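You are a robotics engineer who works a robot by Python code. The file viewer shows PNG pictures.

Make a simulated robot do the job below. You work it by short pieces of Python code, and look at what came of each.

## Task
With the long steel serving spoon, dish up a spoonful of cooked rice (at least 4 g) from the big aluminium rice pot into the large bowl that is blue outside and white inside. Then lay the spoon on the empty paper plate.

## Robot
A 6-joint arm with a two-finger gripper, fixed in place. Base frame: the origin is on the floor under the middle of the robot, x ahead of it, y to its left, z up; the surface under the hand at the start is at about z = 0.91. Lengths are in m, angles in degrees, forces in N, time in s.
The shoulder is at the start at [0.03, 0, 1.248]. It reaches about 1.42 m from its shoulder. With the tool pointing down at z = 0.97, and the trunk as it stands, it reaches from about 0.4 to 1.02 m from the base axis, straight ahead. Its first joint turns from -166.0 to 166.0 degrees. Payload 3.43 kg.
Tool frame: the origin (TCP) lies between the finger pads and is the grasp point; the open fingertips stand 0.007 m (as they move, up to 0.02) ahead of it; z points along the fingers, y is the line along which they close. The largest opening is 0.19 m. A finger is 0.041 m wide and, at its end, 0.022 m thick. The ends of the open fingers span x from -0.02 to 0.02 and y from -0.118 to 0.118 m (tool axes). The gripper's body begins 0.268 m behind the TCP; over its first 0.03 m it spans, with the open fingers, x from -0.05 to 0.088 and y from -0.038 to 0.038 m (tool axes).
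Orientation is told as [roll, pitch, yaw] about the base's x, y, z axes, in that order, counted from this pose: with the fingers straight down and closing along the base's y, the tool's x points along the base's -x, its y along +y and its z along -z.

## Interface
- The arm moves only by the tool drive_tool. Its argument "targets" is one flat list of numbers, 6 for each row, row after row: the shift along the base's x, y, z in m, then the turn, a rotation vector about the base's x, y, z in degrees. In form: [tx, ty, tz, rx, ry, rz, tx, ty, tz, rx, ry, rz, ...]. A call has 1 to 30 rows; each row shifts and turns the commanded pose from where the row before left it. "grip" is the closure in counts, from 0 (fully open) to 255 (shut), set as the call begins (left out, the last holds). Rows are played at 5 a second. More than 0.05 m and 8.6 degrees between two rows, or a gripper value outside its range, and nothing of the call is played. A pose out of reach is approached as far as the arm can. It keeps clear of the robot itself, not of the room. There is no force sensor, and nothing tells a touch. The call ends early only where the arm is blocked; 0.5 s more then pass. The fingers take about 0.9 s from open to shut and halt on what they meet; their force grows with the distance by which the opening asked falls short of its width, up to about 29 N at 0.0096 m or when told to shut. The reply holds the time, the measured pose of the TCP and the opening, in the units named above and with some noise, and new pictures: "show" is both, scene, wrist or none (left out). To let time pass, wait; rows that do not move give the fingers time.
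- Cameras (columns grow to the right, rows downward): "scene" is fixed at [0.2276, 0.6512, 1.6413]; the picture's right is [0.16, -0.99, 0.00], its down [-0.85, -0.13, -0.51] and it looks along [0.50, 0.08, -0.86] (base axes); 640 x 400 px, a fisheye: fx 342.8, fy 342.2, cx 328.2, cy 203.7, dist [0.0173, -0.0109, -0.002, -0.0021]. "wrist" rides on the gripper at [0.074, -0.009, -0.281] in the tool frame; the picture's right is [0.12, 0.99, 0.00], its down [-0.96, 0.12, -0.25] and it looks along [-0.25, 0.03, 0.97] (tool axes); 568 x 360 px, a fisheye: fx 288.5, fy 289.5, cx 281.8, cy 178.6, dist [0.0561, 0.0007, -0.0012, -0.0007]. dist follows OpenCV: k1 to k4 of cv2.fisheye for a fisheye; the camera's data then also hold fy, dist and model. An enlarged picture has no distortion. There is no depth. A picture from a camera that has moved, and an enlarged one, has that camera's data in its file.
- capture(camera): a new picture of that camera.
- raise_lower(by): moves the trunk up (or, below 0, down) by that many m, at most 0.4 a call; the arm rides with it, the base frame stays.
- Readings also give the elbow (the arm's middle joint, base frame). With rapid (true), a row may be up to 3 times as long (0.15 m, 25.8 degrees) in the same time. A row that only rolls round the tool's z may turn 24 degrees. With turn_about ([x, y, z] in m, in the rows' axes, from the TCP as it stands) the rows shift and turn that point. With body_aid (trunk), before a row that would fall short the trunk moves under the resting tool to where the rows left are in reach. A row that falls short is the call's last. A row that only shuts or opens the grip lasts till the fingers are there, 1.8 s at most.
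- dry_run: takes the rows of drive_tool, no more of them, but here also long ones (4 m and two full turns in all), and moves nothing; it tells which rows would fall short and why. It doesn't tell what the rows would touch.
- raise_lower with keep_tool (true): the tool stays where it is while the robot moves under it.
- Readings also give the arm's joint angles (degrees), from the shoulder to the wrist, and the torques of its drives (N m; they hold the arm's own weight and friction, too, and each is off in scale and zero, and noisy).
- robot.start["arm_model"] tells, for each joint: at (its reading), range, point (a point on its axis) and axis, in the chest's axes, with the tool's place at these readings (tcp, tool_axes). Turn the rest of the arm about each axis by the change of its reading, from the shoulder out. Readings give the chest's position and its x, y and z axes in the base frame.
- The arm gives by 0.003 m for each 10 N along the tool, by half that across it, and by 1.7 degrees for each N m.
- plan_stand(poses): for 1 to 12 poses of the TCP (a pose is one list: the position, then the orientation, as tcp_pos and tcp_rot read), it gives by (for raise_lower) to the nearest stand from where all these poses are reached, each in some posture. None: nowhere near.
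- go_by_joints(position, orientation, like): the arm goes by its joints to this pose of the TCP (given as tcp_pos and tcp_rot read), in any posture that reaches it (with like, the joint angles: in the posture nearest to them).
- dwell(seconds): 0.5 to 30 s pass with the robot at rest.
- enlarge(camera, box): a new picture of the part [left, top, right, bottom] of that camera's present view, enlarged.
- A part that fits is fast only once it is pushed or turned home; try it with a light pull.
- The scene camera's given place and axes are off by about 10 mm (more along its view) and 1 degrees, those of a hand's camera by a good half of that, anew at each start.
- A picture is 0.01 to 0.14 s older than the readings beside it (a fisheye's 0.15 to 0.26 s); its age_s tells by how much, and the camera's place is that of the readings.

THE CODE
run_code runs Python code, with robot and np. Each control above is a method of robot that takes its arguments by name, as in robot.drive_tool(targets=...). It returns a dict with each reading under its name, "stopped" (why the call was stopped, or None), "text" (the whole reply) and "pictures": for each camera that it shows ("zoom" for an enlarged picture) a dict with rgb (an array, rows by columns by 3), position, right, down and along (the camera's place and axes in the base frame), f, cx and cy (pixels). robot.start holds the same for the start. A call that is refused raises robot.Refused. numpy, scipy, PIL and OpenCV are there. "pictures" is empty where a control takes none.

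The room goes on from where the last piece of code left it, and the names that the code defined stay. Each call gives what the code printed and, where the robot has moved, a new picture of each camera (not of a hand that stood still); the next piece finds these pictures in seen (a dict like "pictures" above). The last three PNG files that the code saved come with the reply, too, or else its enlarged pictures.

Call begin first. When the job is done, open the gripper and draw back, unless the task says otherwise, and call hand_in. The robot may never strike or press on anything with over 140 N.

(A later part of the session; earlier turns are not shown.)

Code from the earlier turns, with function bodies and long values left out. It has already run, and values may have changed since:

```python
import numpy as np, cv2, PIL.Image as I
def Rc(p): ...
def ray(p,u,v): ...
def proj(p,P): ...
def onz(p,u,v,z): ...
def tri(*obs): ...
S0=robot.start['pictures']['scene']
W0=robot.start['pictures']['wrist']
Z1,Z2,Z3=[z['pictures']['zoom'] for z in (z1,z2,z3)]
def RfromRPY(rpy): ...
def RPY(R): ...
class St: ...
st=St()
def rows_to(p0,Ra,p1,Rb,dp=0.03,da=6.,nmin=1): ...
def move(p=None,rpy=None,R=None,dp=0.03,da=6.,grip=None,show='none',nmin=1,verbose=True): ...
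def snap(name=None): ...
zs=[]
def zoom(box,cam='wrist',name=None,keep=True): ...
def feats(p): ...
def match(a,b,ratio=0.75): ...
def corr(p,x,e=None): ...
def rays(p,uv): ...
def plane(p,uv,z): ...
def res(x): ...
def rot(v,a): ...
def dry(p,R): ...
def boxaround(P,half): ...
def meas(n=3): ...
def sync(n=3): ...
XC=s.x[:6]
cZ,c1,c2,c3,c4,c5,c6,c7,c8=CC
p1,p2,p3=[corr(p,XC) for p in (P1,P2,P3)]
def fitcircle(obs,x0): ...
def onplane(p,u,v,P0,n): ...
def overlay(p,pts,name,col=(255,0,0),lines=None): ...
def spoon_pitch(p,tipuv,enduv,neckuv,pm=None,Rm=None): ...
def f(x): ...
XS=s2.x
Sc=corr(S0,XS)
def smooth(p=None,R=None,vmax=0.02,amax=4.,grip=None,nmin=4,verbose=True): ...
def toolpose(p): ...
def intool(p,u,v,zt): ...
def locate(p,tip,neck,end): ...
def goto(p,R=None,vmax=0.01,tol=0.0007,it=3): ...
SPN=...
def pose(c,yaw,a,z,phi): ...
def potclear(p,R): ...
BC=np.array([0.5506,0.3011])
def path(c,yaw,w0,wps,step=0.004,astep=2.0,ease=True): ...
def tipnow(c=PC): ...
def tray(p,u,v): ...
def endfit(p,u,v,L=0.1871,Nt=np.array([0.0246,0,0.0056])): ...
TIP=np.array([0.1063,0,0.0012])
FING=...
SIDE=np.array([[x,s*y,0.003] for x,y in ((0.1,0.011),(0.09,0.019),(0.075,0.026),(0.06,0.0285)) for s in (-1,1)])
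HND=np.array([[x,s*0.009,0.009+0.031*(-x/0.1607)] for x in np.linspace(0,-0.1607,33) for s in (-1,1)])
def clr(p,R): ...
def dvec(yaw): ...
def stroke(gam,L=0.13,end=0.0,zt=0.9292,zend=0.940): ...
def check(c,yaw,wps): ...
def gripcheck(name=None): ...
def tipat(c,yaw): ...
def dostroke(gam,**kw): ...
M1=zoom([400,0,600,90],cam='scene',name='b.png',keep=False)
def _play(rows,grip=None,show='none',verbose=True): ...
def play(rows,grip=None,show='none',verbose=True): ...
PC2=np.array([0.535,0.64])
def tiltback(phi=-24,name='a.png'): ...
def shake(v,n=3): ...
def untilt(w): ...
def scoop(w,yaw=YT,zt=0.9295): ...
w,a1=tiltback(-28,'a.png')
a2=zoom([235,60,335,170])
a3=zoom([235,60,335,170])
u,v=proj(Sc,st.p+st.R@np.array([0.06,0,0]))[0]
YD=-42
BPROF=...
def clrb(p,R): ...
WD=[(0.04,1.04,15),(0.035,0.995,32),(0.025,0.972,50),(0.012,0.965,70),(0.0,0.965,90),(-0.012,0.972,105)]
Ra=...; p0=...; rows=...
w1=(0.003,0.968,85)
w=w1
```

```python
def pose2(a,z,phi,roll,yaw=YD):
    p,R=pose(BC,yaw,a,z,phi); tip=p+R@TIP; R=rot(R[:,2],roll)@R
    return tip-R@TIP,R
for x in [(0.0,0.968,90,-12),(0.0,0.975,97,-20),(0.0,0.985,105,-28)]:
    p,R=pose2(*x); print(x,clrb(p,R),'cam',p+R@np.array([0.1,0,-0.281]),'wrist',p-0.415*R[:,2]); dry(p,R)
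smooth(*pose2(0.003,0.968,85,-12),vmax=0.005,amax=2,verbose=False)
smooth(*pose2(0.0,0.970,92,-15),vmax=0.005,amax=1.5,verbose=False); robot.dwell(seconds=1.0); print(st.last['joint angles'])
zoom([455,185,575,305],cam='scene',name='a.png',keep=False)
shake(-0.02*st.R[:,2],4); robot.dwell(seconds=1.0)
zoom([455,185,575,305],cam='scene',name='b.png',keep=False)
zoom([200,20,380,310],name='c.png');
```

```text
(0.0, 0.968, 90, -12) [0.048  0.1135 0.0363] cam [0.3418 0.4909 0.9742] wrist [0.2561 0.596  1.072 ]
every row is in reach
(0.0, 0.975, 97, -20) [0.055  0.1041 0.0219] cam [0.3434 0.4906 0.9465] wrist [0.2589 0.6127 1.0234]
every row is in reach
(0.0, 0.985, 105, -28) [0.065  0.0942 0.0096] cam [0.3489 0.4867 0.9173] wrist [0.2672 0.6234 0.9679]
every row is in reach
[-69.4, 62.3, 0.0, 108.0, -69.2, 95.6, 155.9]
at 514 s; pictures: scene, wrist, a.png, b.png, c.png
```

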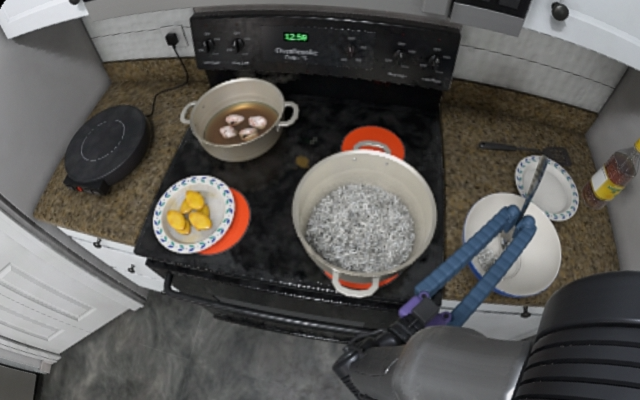

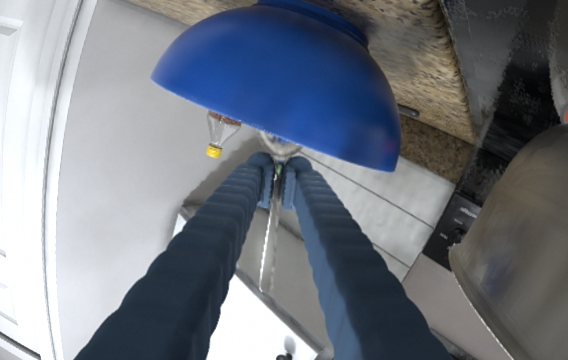

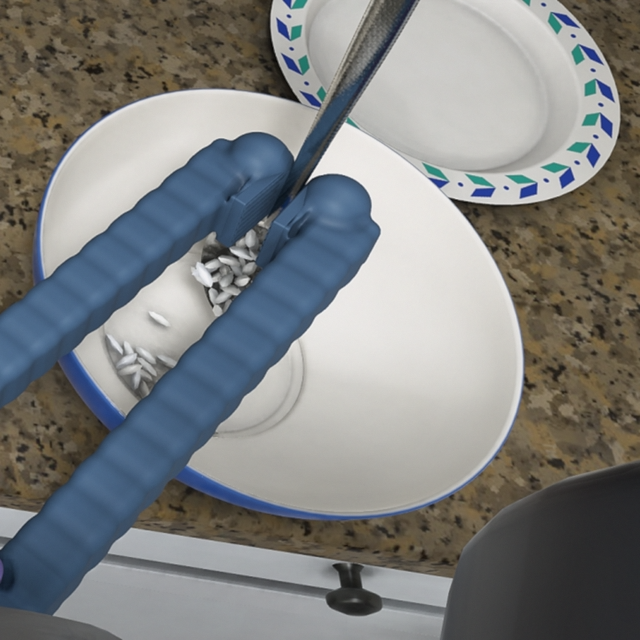

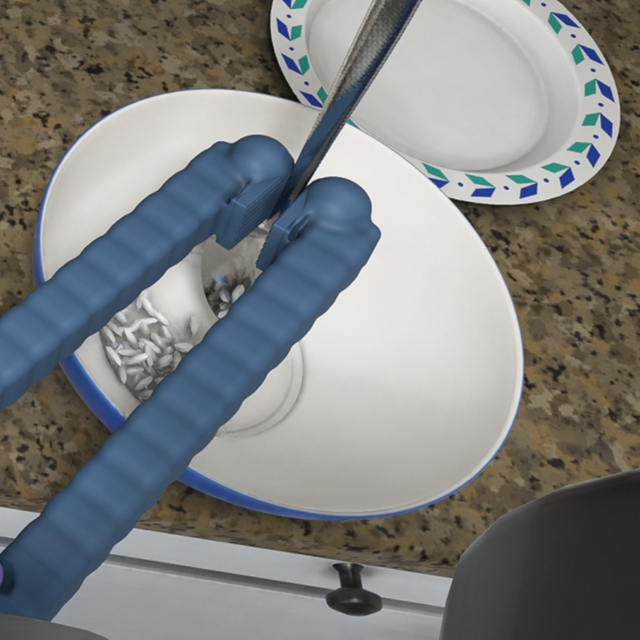

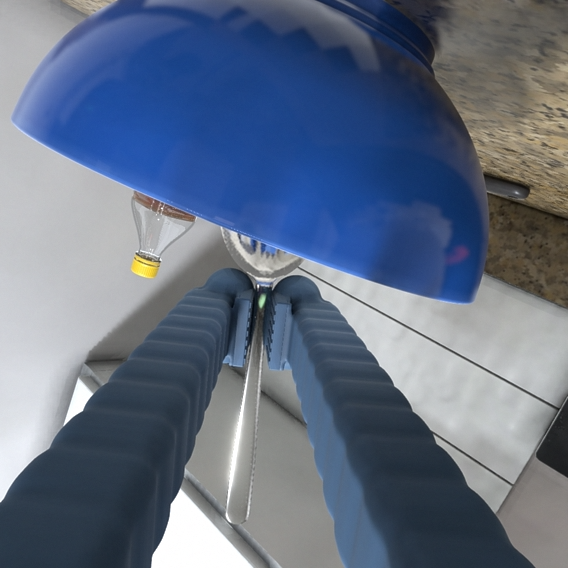

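```python
p,R=pose2(-0.015,0.99,99,-15); print(clrb(p,R),clrb(p-0.03*R[:,2],R),'cam',p+R@np.array([0.1,0,-0.281])); dry(p,R)
smooth(p,R,vmax=0.005,amax=1.5,verbose=False); robot.dwell(seconds=0.5); print(st.last['joint angles'])
shake(-0.03*dvec(YD).tolist()[0]*np.array([-1,0,0])+np.array([0,0.03*dvec(YD)[1],0]),4); robot.dwell(seconds=0.7)
shake([0,0,0.025],3); robot.dwell(seconds=1.0)
zoom([455,185,575,305],cam='scene',name='a.png',keep=False)
smooth(*pose2(0.0,0.985,85,-10),vmax=0.006,amax=2.5,verbose=False)
smooth(*pose2(0.015,1.0,60,0),vmax=0.006,amax=3,verbose=False); robot.dwell(seconds=0.5)
zoom([200,20,380,310],name='b.png');
```

```text
[0.07   0.1223 0.0356] [0.0653 0.1149 0.0363] cam [0.355  0.4794 0.9519]
every row is in reach
[-68.8, 65.5, 0.0, 107.0, -70.6, 101.9, 157.9]
at 528 s; pictures: scene, wrist, a.png, b.png
```

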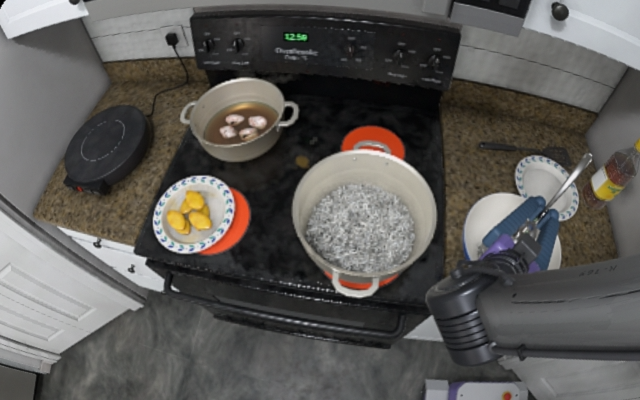

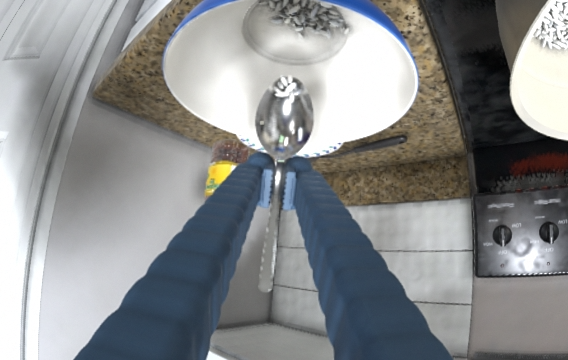

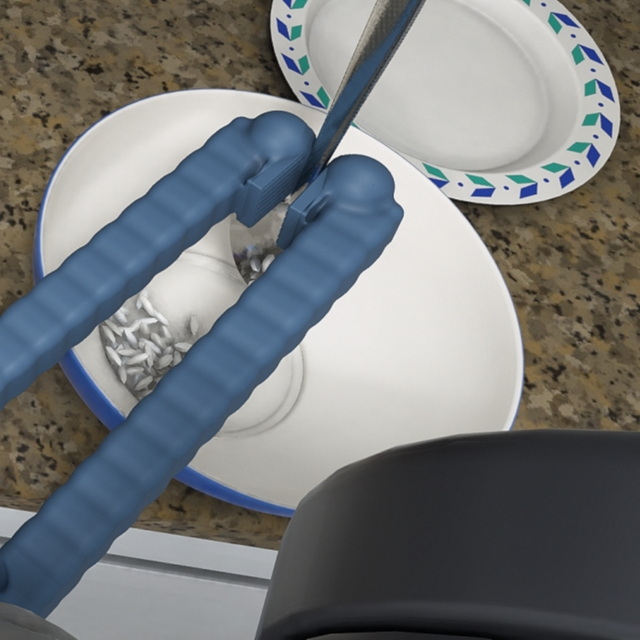

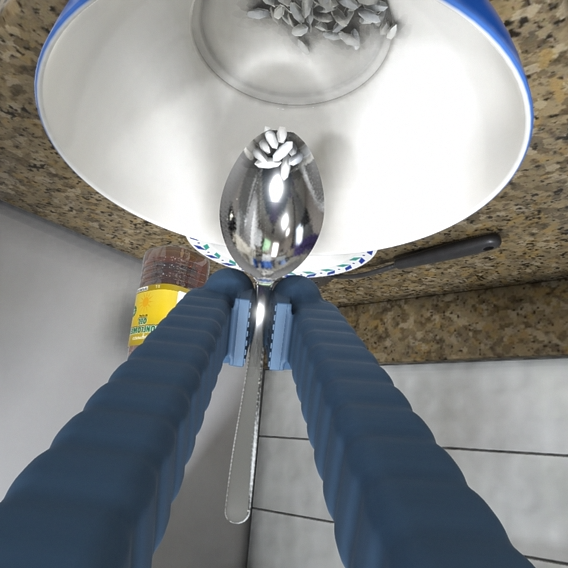

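```python
print('oven handle',tri((p1,185,65),(p3,208,97),(p2,165,94)))
smooth(*pose2(0.0,0.99,85,-12),vmax=0.006,amax=3,verbose=False)
p,R=pose2(-0.022,0.992,103,-16); sv=np.r_[0.045*dvec(YD),0]
print(clrb(p,R),clrb(p+sv,R),'cam',p+R@np.array([0.1,0,-0.281])); t=dry(p,R); t2=dry(p+sv,R)
if 'every' in t and 'every' in t2:
    smooth(p,R,vmax=0.005,amax=2,verbose=False)
    shake(sv,4); robot.dwell(seconds=0.7); print(st.last['opening'],st.last['joint angles'])
    zoom([455,185,575,305],cam='scene',name='a.png',keep=False)
    smooth(*pose2(0.0,0.985,85,-10),vmax=0.006,amax=2.5,verbose=False)
    smooth(*pose2(0.015,1.0,60,0),vmax=0.006,amax=3,verbose=False); robot.dwell(seconds=0.5)
    zoom([200,20,380,310],name='b.png');
```

```text
oven handle (array([0.3684, 0.5252, 0.8207]), array([0.0009, 0.0008, 0.0007]))
[0.072  0.1215 0.0268] [0.072  0.1113 0.0376] cam [0.3628 0.4726 0.9344]
every row is in reach
every row is in reach
0.0083 [-68.3, 68.2, 0.0, 105.4, -71.4, 105.2, 157.7]
at 544 s; pictures: scene, wrist, a.png, b.png
```

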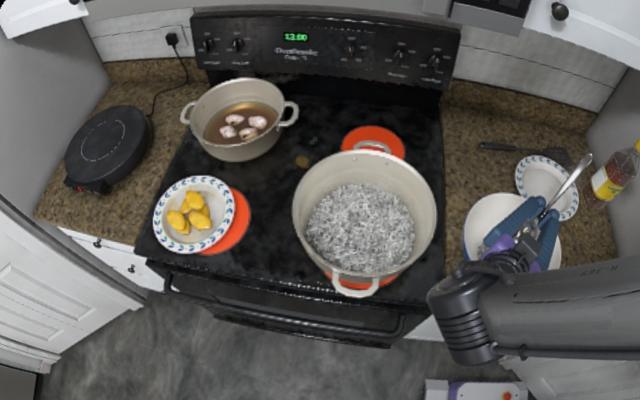

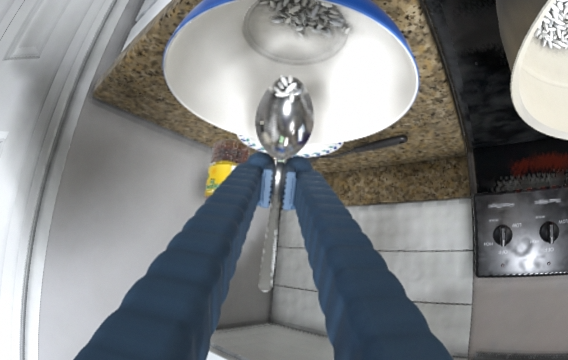

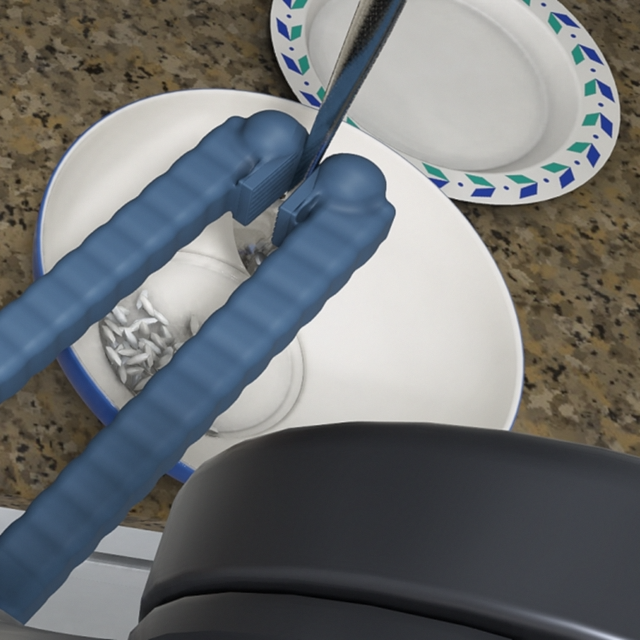

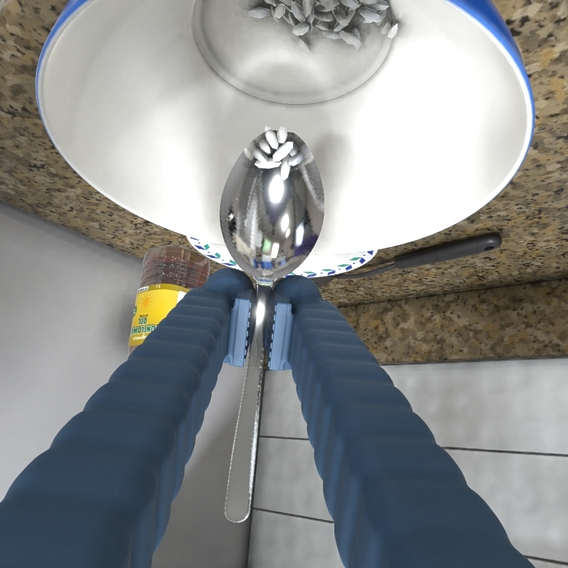

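```python
w=(0.015,1.0,60)
play(path(BC,YD,w,[(0.03,1.04,30),(0.04,1.10,3)],step=0.008,astep=3),verbose=False)
smooth([0.545,0.17,1.10],RfromRPY([0,0,-90]),vmax=0.012,amax=4); snap()
b=boxaround([0.54,0.31,0.92],45); print(b)
R1=zoom(b,name='a.png')
zoom([468,222,532,286],cam='scene',name='b.png',keep=False);
```

```text
cmd [0.545 0.17  1.1  ] [  0.  -0. -90.] meas [0.5429, 0.1674, 1.0985] [-0.2, -0.2, -90.1] open 0.0082
[240, 20, 330, 110]
at 554 s; pictures: scene, wrist, a.png, b.png
```

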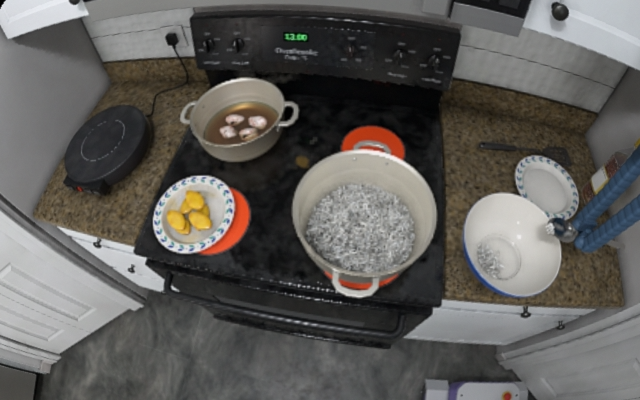

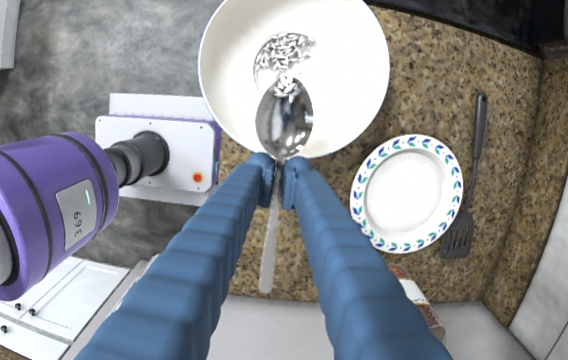

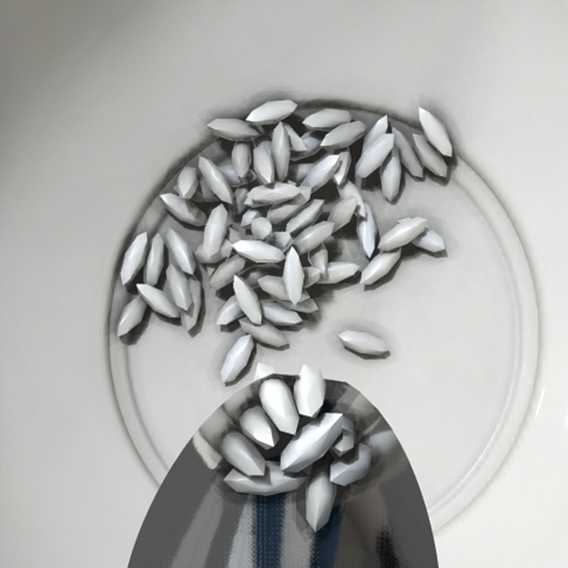

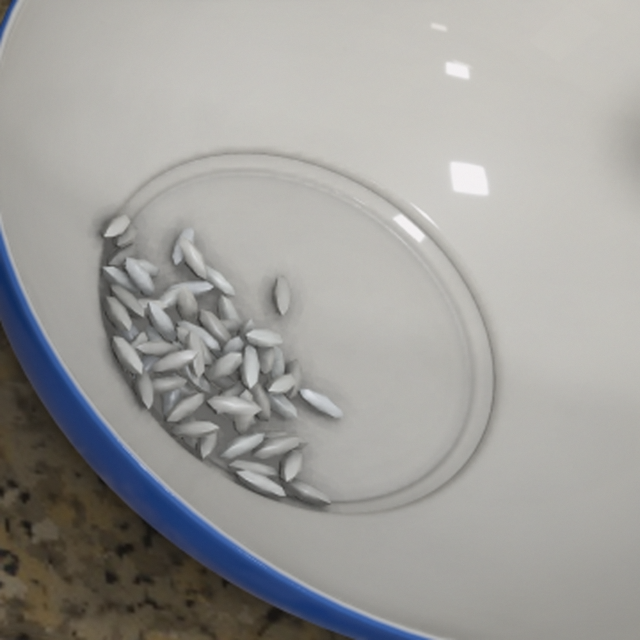

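```python
r1=corr(R1,XC)
for a,b in [((338,334),(391,350)),((247,119),(298,103)),((232,245),(285,258))]: print('grain len',np.linalg.norm(onz(r1,*a,0.925)-onz(r1,*b,0.925)))
print('grain w',np.linalg.norm(onz(r1,362,333,0.925)-onz(r1,357,353,0.925)))
cand=[p for p in zs if abs(toolpose(p)[1][2,2]-np.sin(np.radians(2)))<0.03]; print(len(cand))
cz=corr(cand[-1],XC); m1=corr(M1,XS)
def pl(p,a,b):
    o,r1_=ray(p,*a); _,r2_=ray(p,*b); n=np.cross(r1_,r2_); return o,n/np.linalg.norm(n)
(o1,n1),(o2,n2_)=pl(m1,(312,312),(640,336)),pl(cz,(103,385),(255,566)); print(n1,n2_)
for y in (0.0,0.15,0.3): print('cabinet edge',y,np.linalg.solve(np.array([n1,n2_,[0,1,0]]),[n1@o1,n2_@o2,y]))
print('bottle cap',tri((cz,143,276),(corr(Z2,XS),612,84),(corr(W0,XC),58,293)))
print('spatula',onz(c1,473,508,0.922),onz(c1,365,508,0.925),onz(c1,265,500,0.915),onz(c1,175,475,0.912))
snap(); b=boxaround([0.79,0.13,0.92],75); R2=zoom(b,name='a.png')
I.fromarray(cand[-1]['rgb']).save('b.png')
```

```text
grain len 0.015133711499433693
grain len 0.014015833327959625
grain len 0.014660144268672978
grain w 0.0053006204414988295
1
[-0.4259  0.0031 -0.9048] [-0.6891 -0.0446  0.7233]
cabinet edge 0.0 [0.7728 0.     1.3736]
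cabinet edge 0.15 [0.7667 0.15   1.377 ]
cabinet edge 0.3 [0.7605 0.3    1.3804]
bottle cap (array([ 0.7756, -0.0513,  1.1883]), array([0.0015, 0.0057, 0.0043]))
spatula [0.8941 0.3238 0.922 ] [0.9037 0.2054 0.925 ] [0.9134 0.0948 0.915 ] [ 0.8938 -0.0057  0.912 ]
at 554 s; pictures: scene, wrist, a.png, b.png
```

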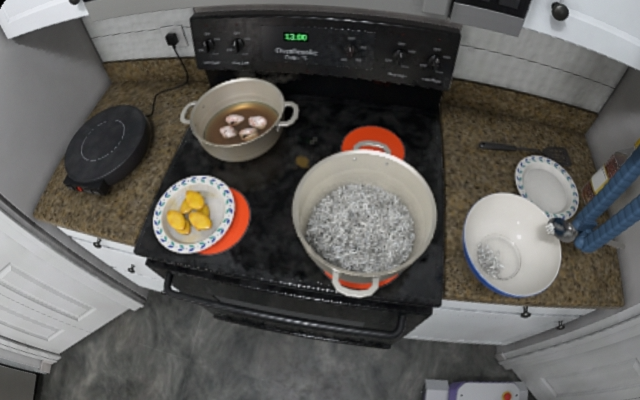

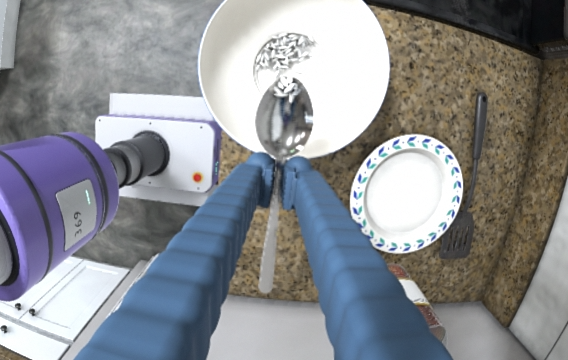

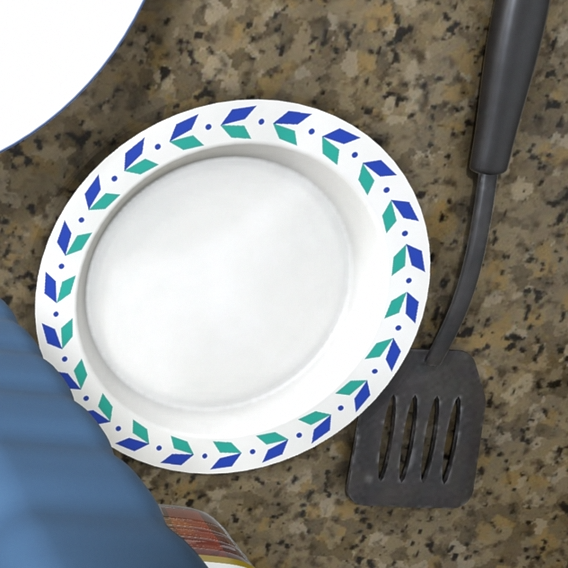

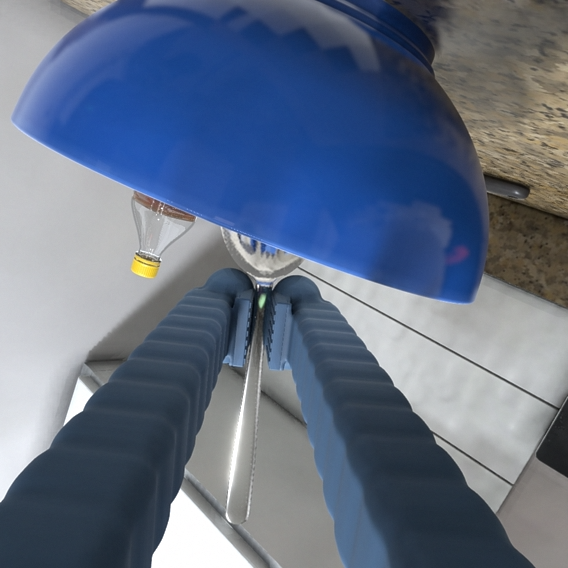

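```python
r2=corr(R2,XC)
print('flat',fitcircle([(r2,[(86,300),(349,260),(240,156),(200,410)]),(c1,[(222,395),(369,390),(295,326),(297,455)])],[.78,.12,.912,.07]))
print('rim',fitcircle([(r2,[(35,300),(432,265),(260,99),(200,474)]),(c1,[(187,398),(402,398),(295,302),(295,493)])],[.78,.12,.927,.11]))
Rp=RfromRPY([0,0,70]); dp_=Rp[:,0]; Rp=rot(np.cross([0,0,1],dp_),9)@Rp
Rp=rot(Rp[:,0],15)@Rp if (rot(Rp[:,0],15)@Rp)[0,2]>(rot(Rp[:,0],-15)@Rp)[0,2] else rot(Rp[:,0],-15)@Rp
PP=np.array([0.780,0.148,0.945]); print('tool z',Rp[:,2],'wrist',PP-0.415*Rp[:,2],'cam',PP+Rp@np.array([0.09,0,-0.281]),'tip',PP+Rp@TIP,'end',PP+Rp@np.array([-0.16,0,0.036]))
sync(2)
smooth([0.59,0.16,1.11],RfromRPY([0,0,-10]),vmax=0.015,amax=6,verbose=False)
smooth([0.60,0.16,1.11],RfromRPY([0,0,70]),vmax=0.015,amax=6)
rows=rows_to(st.p,st.R,[0.70,0.148,1.06],Rp,0.05,8)+rows_to(np.array([0.70,0.148,1.06]),Rp,PP,Rp,0.05,8)
print(robot.dry_run(targets=[float(x) for r in rows for x in r])['text'])
smooth([0.70,0.148,1.06],Rp,vmax=0.012,amax=3)
smooth(PP+[0,0,0.028],Rp,vmax=0.01); print(meas(2)[0],st.last['elbow'])
zoom([170,20,400,310],name='a.png')
zoom([490,125,610,245],cam='scene',name='b.png',keep=False);
```

```text
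flat (array([0.7852, 0.1175, 0.9019, 0.0782]), np.float64(0.0010781764267709382))
rim (array([0.7821, 0.1196, 0.9254, 0.111 ]), np.float64(0.0007712652951433752))
tool z [ 0.2949  0.0535 -0.954 ] wrist [0.6576 0.1258 1.3409] cam [0.6667 0.0494 1.199 ] tip [0.7444 0.0494 0.9272] end [0.8447 0.2984 0.9357]
sync [0.543  0.1673 1.0985] [ -0.2  -0.2 -90.1]
cmd [0.6  0.16 1.11] [ 0.  0. 70.] meas [0.6026, 0.1616, 1.108] [0.3, -0.1, 70.1] open 0.0082
every row is in reach
cmd [0.7   0.148 1.06 ] [-15.  -9.  70.] meas [0.7015, 0.1487, 1.061] [-14.6, -9.0, 70.3] open 0.0082
cmd [0.78  0.148 0.973] [-15.  -9.  70.] meas [0.7825, 0.1497, 0.9711] [-14.8, -9.1, 70.2] open 0.0082
[0.7823 0.1497 0.9714] [0.3802, 0.0692, 1.6953]
at 574 s; pictures: scene, wrist, a.png, b.png
```

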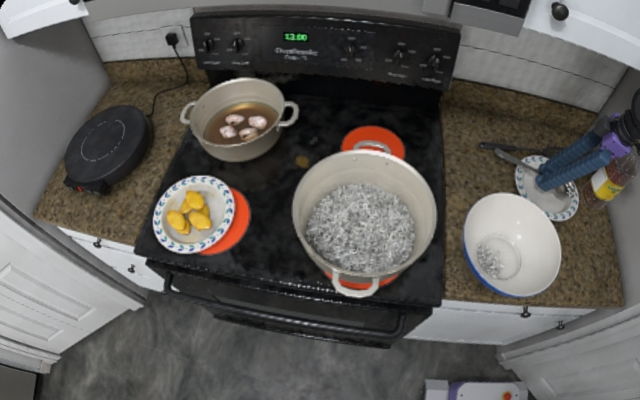

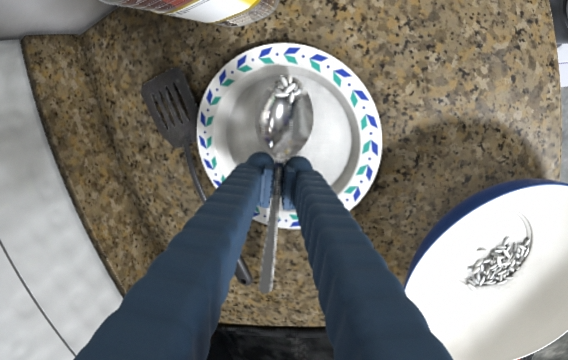

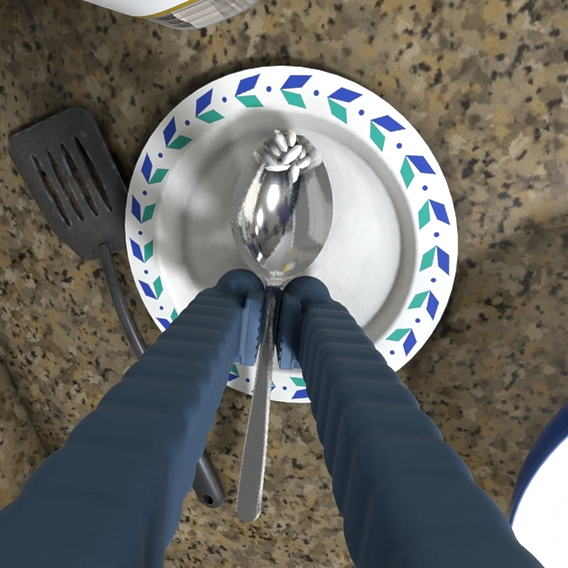

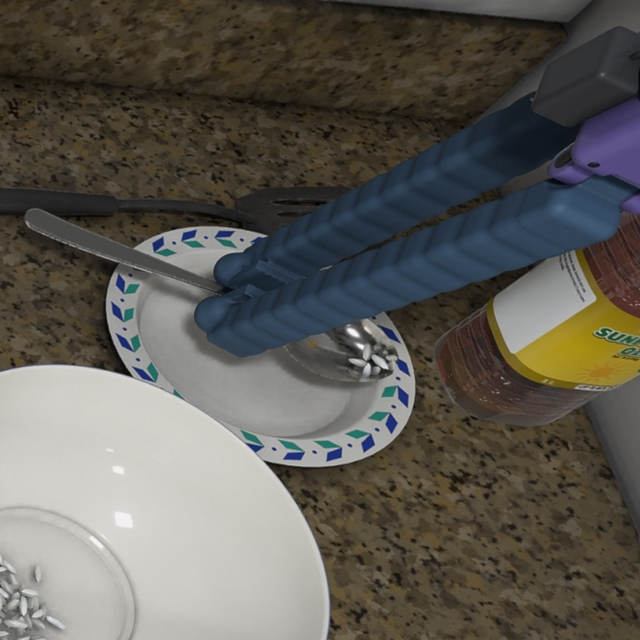

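```python
sync(2)
ims=[]
for z in (0.952,0.947,0.9445):
    smooth([PP[0],PP[1],z],Rp,vmax=0.004,verbose=False); pm,Rm=meas(2); print(z,pm,RPY(Rm).round(1),st.last['opening'],st.last['joint torques'])
    st.p=st.p*0.5+pm*0.5
    ims.append(zoom([200,60,380,310]))
I.fromarray(np.hstack([p['rgb'][:,150:400] for p in ims])).resize((500*len(ims),1136),I.LANCZOS).save('a.png')
zoom([495,135,595,235],cam='scene',name='b.png',keep=False);
```

```text
sync [0.7822 0.1497 0.9714] [-14.8  -9.1  70.2]
0.952 [0.7796 0.1482 0.9541] [-15.   -8.8  69.7] 0.0082 [-0.01, -44.91, 0.68, -10.42, -0.05, -0.6, 0.06]
0.947 [0.7796 0.1481 0.9474] [-15.   -8.8  69.7] 0.0082 [0.63, -44.6, 0.52, -11.02, 0.01, -0.62, 0.04]
0.9445 [0.7798 0.149  0.9441] [-15.   -8.8  69.7] 0.0082 [0.19, -45.32, 0.86, -10.71, -0.01, -0.58, -0.02]
at 582 s; pictures: scene, wrist, a.png, b.png
```

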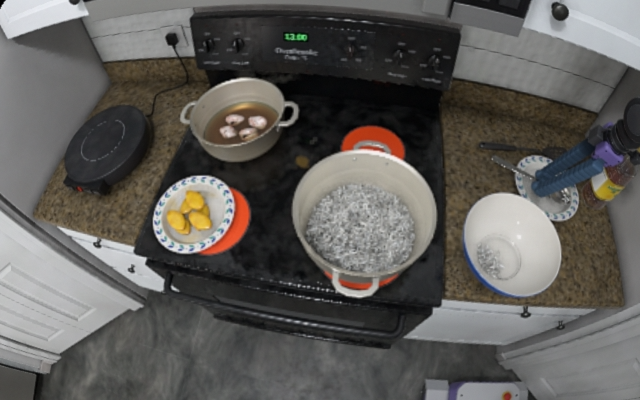

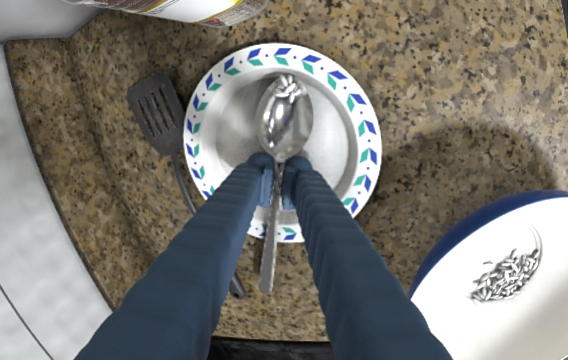

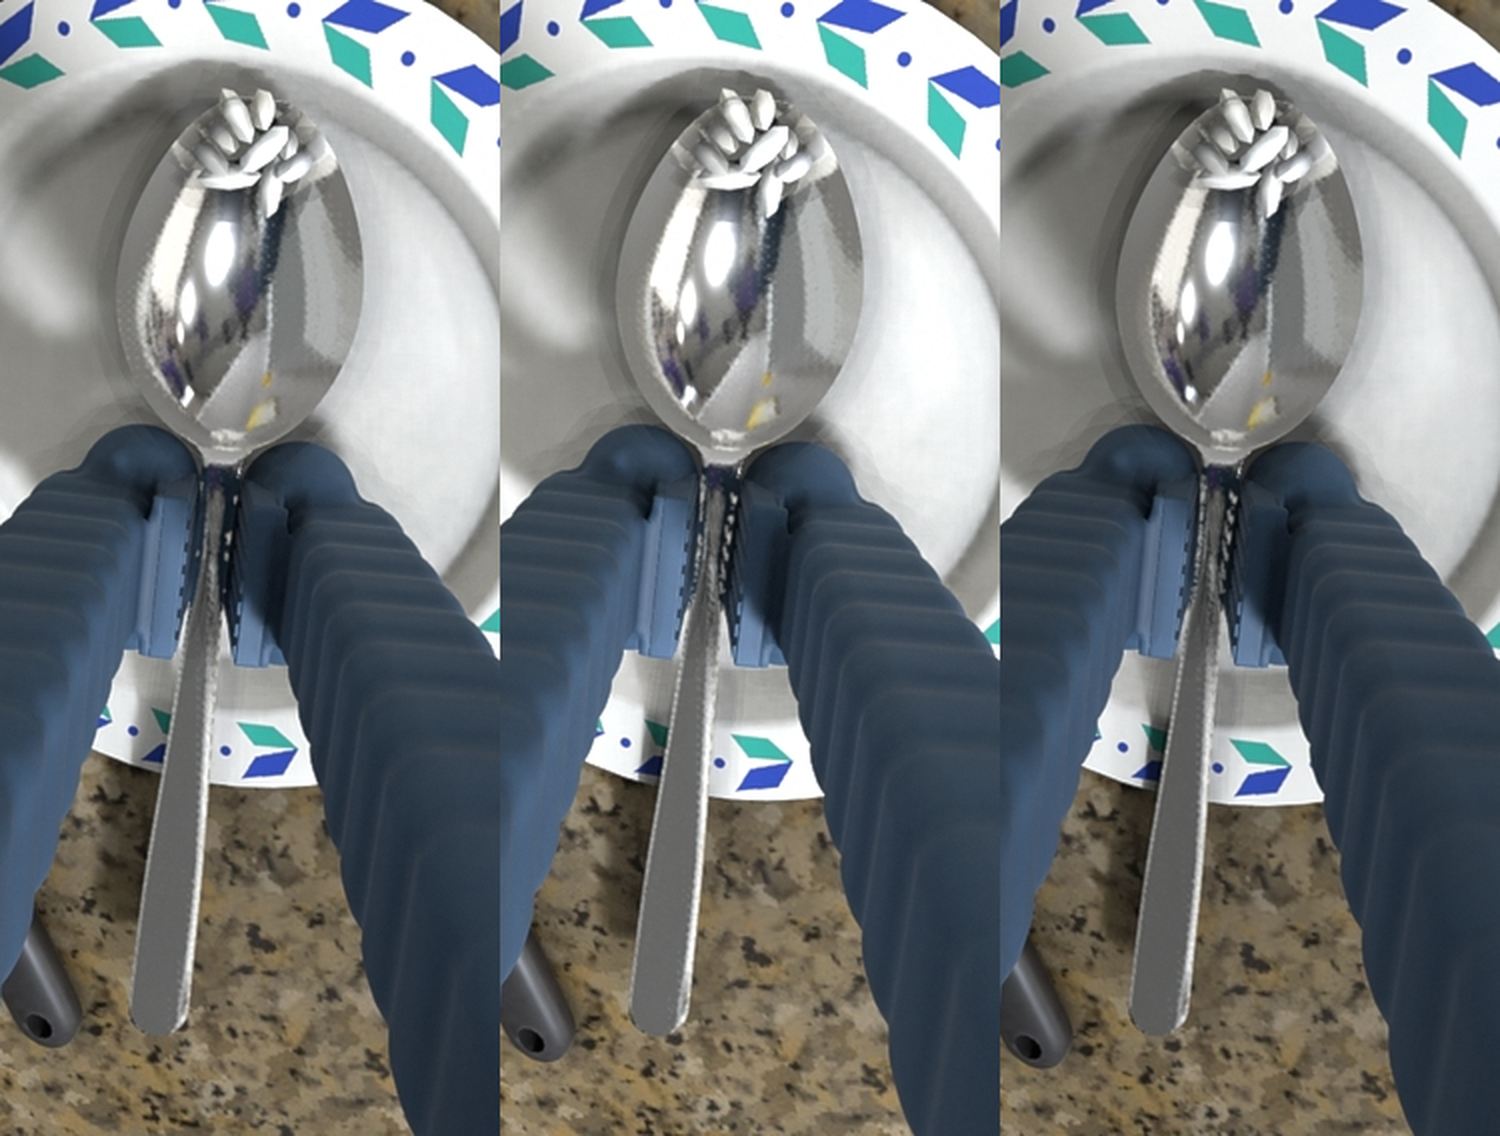

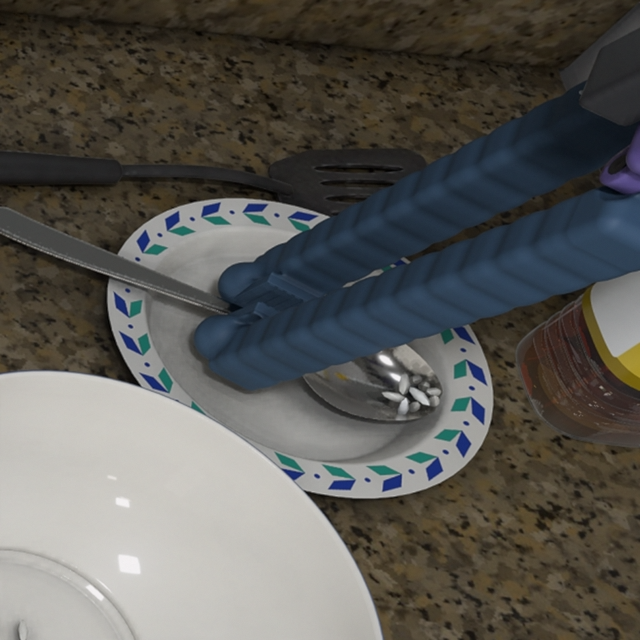

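```python
smooth(st.p+[0,0,-0.002],verbose=False); pm,Rm=meas(2); print(pm,st.last['opening'])
i1=zoom([200,60,380,310])
play([[0]*6]*3,grip=238); play([[0]*6]*3,grip=228); play([[0]*6]*3,grip=215); robot.dwell(seconds=1.5)
i2=zoom([200,60,380,310])
I.fromarray(np.hstack([p['rgb'][:,130:420] for p in (i1,i2)])).resize((1160,1136),I.LANCZOS).save('a.png')
zoom([490,130,595,235],cam='scene',name='b.png',keep=False);
```

```text
[0.7798 0.1486 0.9422] 0.0082
cmd [0.7799 0.1485 0.9423] [-15.  -9.  70.] meas [0.7797, 0.1485, 0.942] [-14.9, -8.8, 69.7] open 0.0126
cmd [0.7799 0.1485 0.9423] [-15.  -9.  70.] meas [0.7795, 0.1484, 0.9417] [-14.9, -8.8, 69.7] open 0.0199
cmd [0.7799 0.1485 0.9423] [-15.  -9.  70.] meas [0.78, 0.1482, 0.9421] [-14.8, -8.7, 69.8] open 0.03
at 589 s; pictures: scene, wrist, a.png, b.png
```

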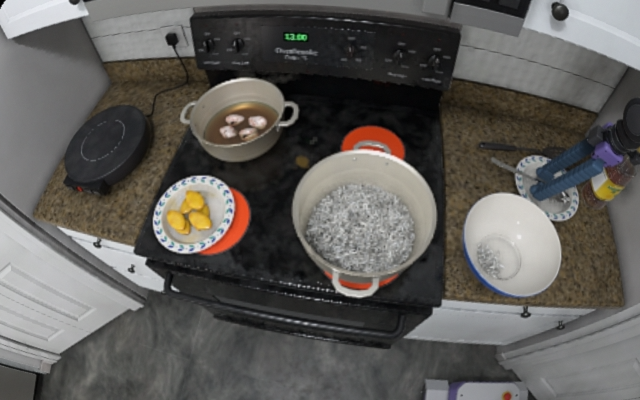

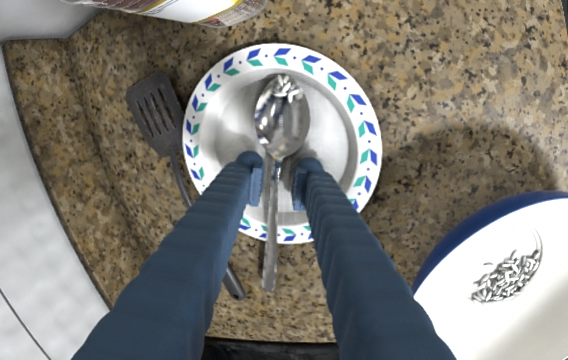

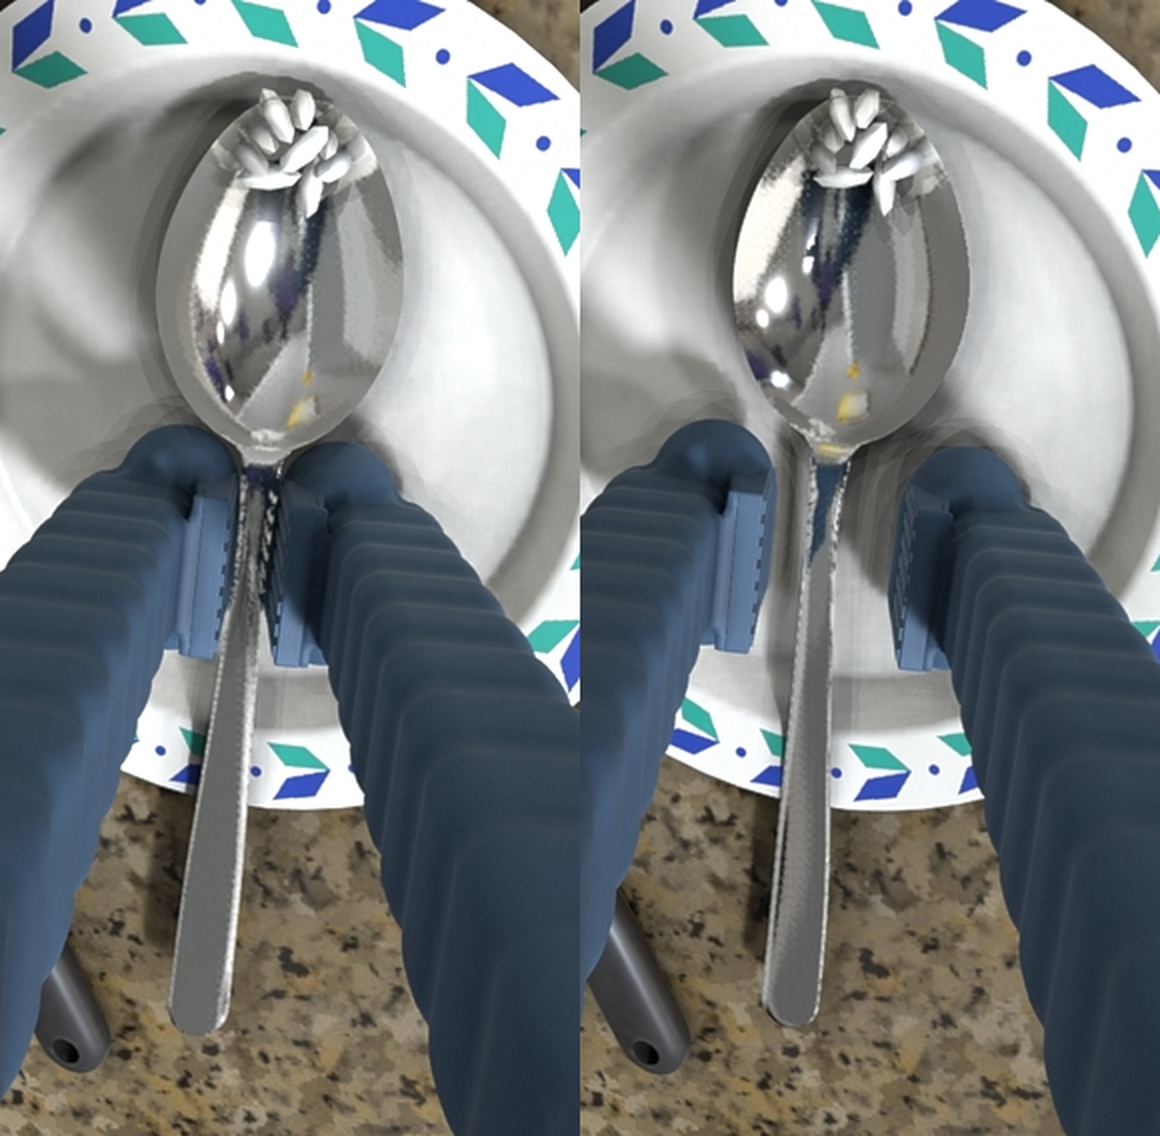

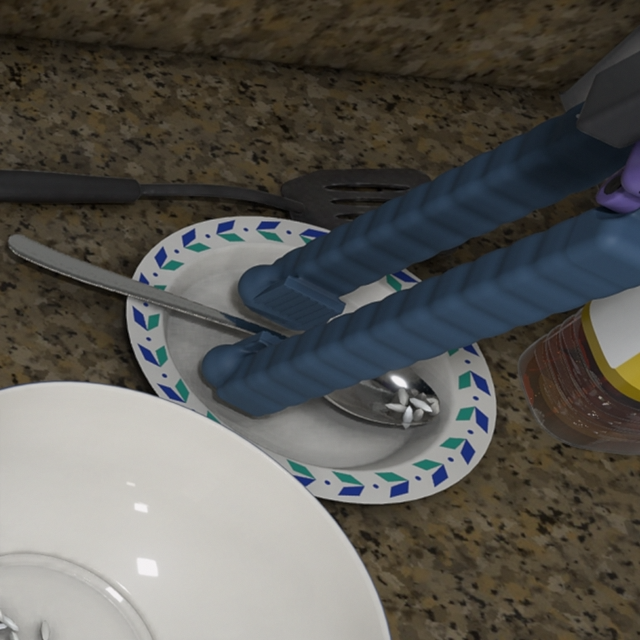

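```python
smooth(st.p-0.05*st.R[:,2],vmax=0.008,verbose=False)
smooth([0.66,0.15,1.08],vmax=0.015,verbose=False)
smooth([0.55,0.20,1.17],RfromRPY([0,0,0]),vmax=0.015,amax=6)
play([[0]*6]*5,grip=0); robot.dwell(seconds=3)
snap()
zoom([170,30,420,300],name='a.png')
zoom([410,130,600,320],cam='scene',name='b.png',keep=False)
sc=robot.capture(camera='scene')['pictures']['scene']
df=np.abs(cv2.GaussianBlur(sc['rgb'],(3,3),0).astype(int)-cv2.GaussianBlur(S0['rgb'],(3,3),0).astype(int)).max(2)
I.fromarray(np.vstack([sc['rgb'],np.dstack([np.clip(df*3,0,255).astype(np.uint8)]*3)])).resize((1024,1280),I.LANCZOS).save('c.png')
```

```text
cmd [0.55 0.2  1.17] [-0.  0.  0.] meas [0.5495, 0.1998, 1.1703] [0.0, -0.1, 0.0] open 0.03
cmd [0.55 0.2  1.17] [-0.  0.  0.] meas [0.5491, 0.1994, 1.1704] [-0.1, 0.2, 0.0] open 0.1899
at 604 s; pictures: scene, wrist, a.png, b.png, c.png
```

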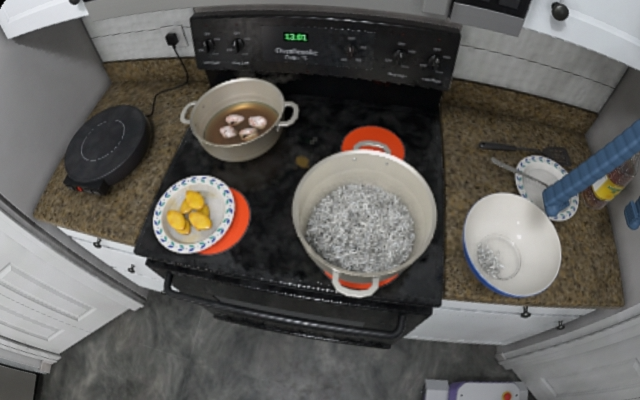

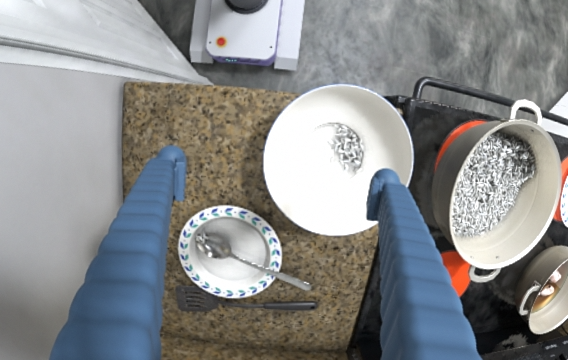

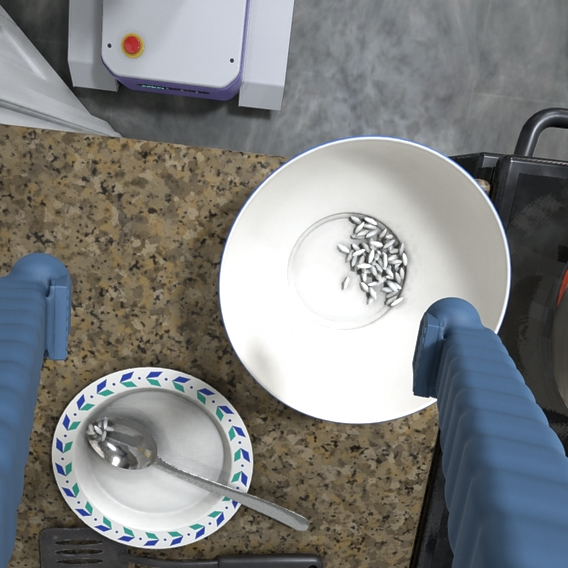

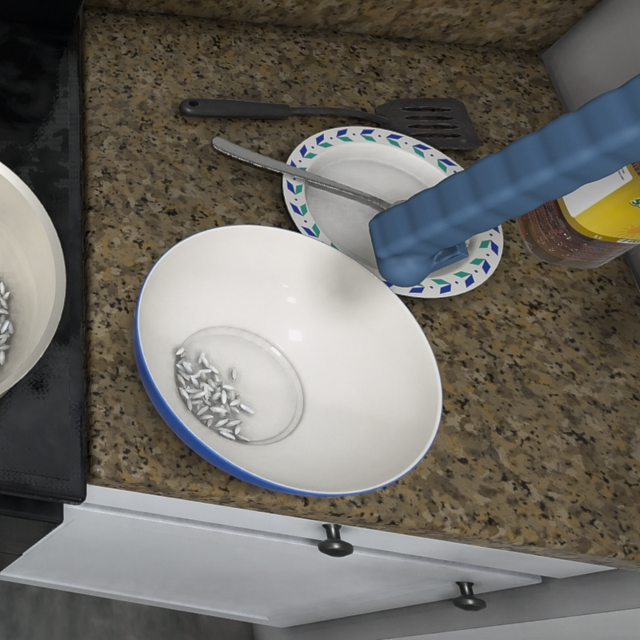

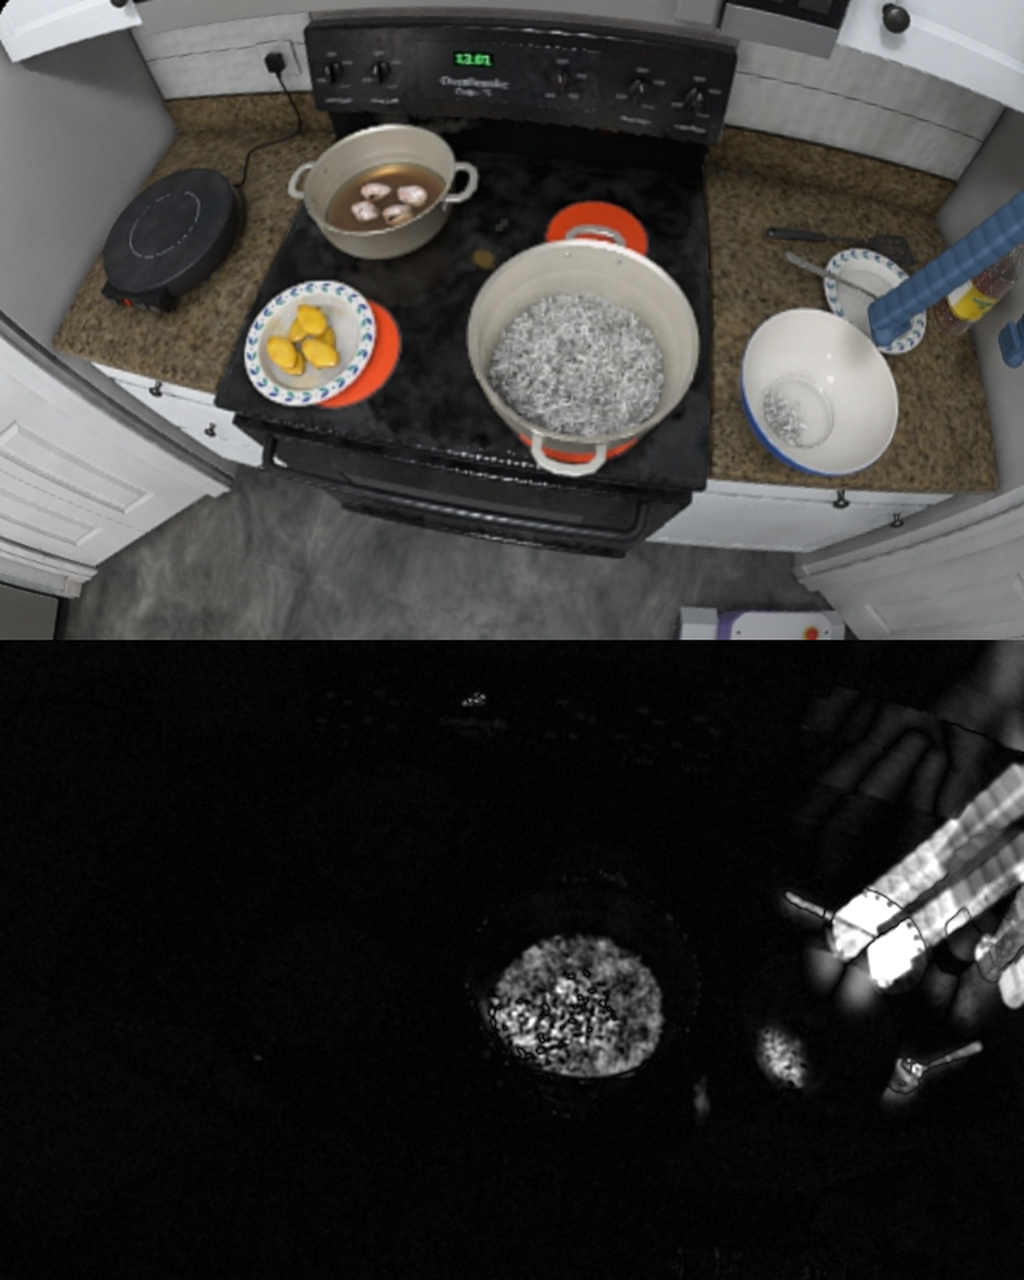

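Request:
hand_in()

```text
Handed in.
```

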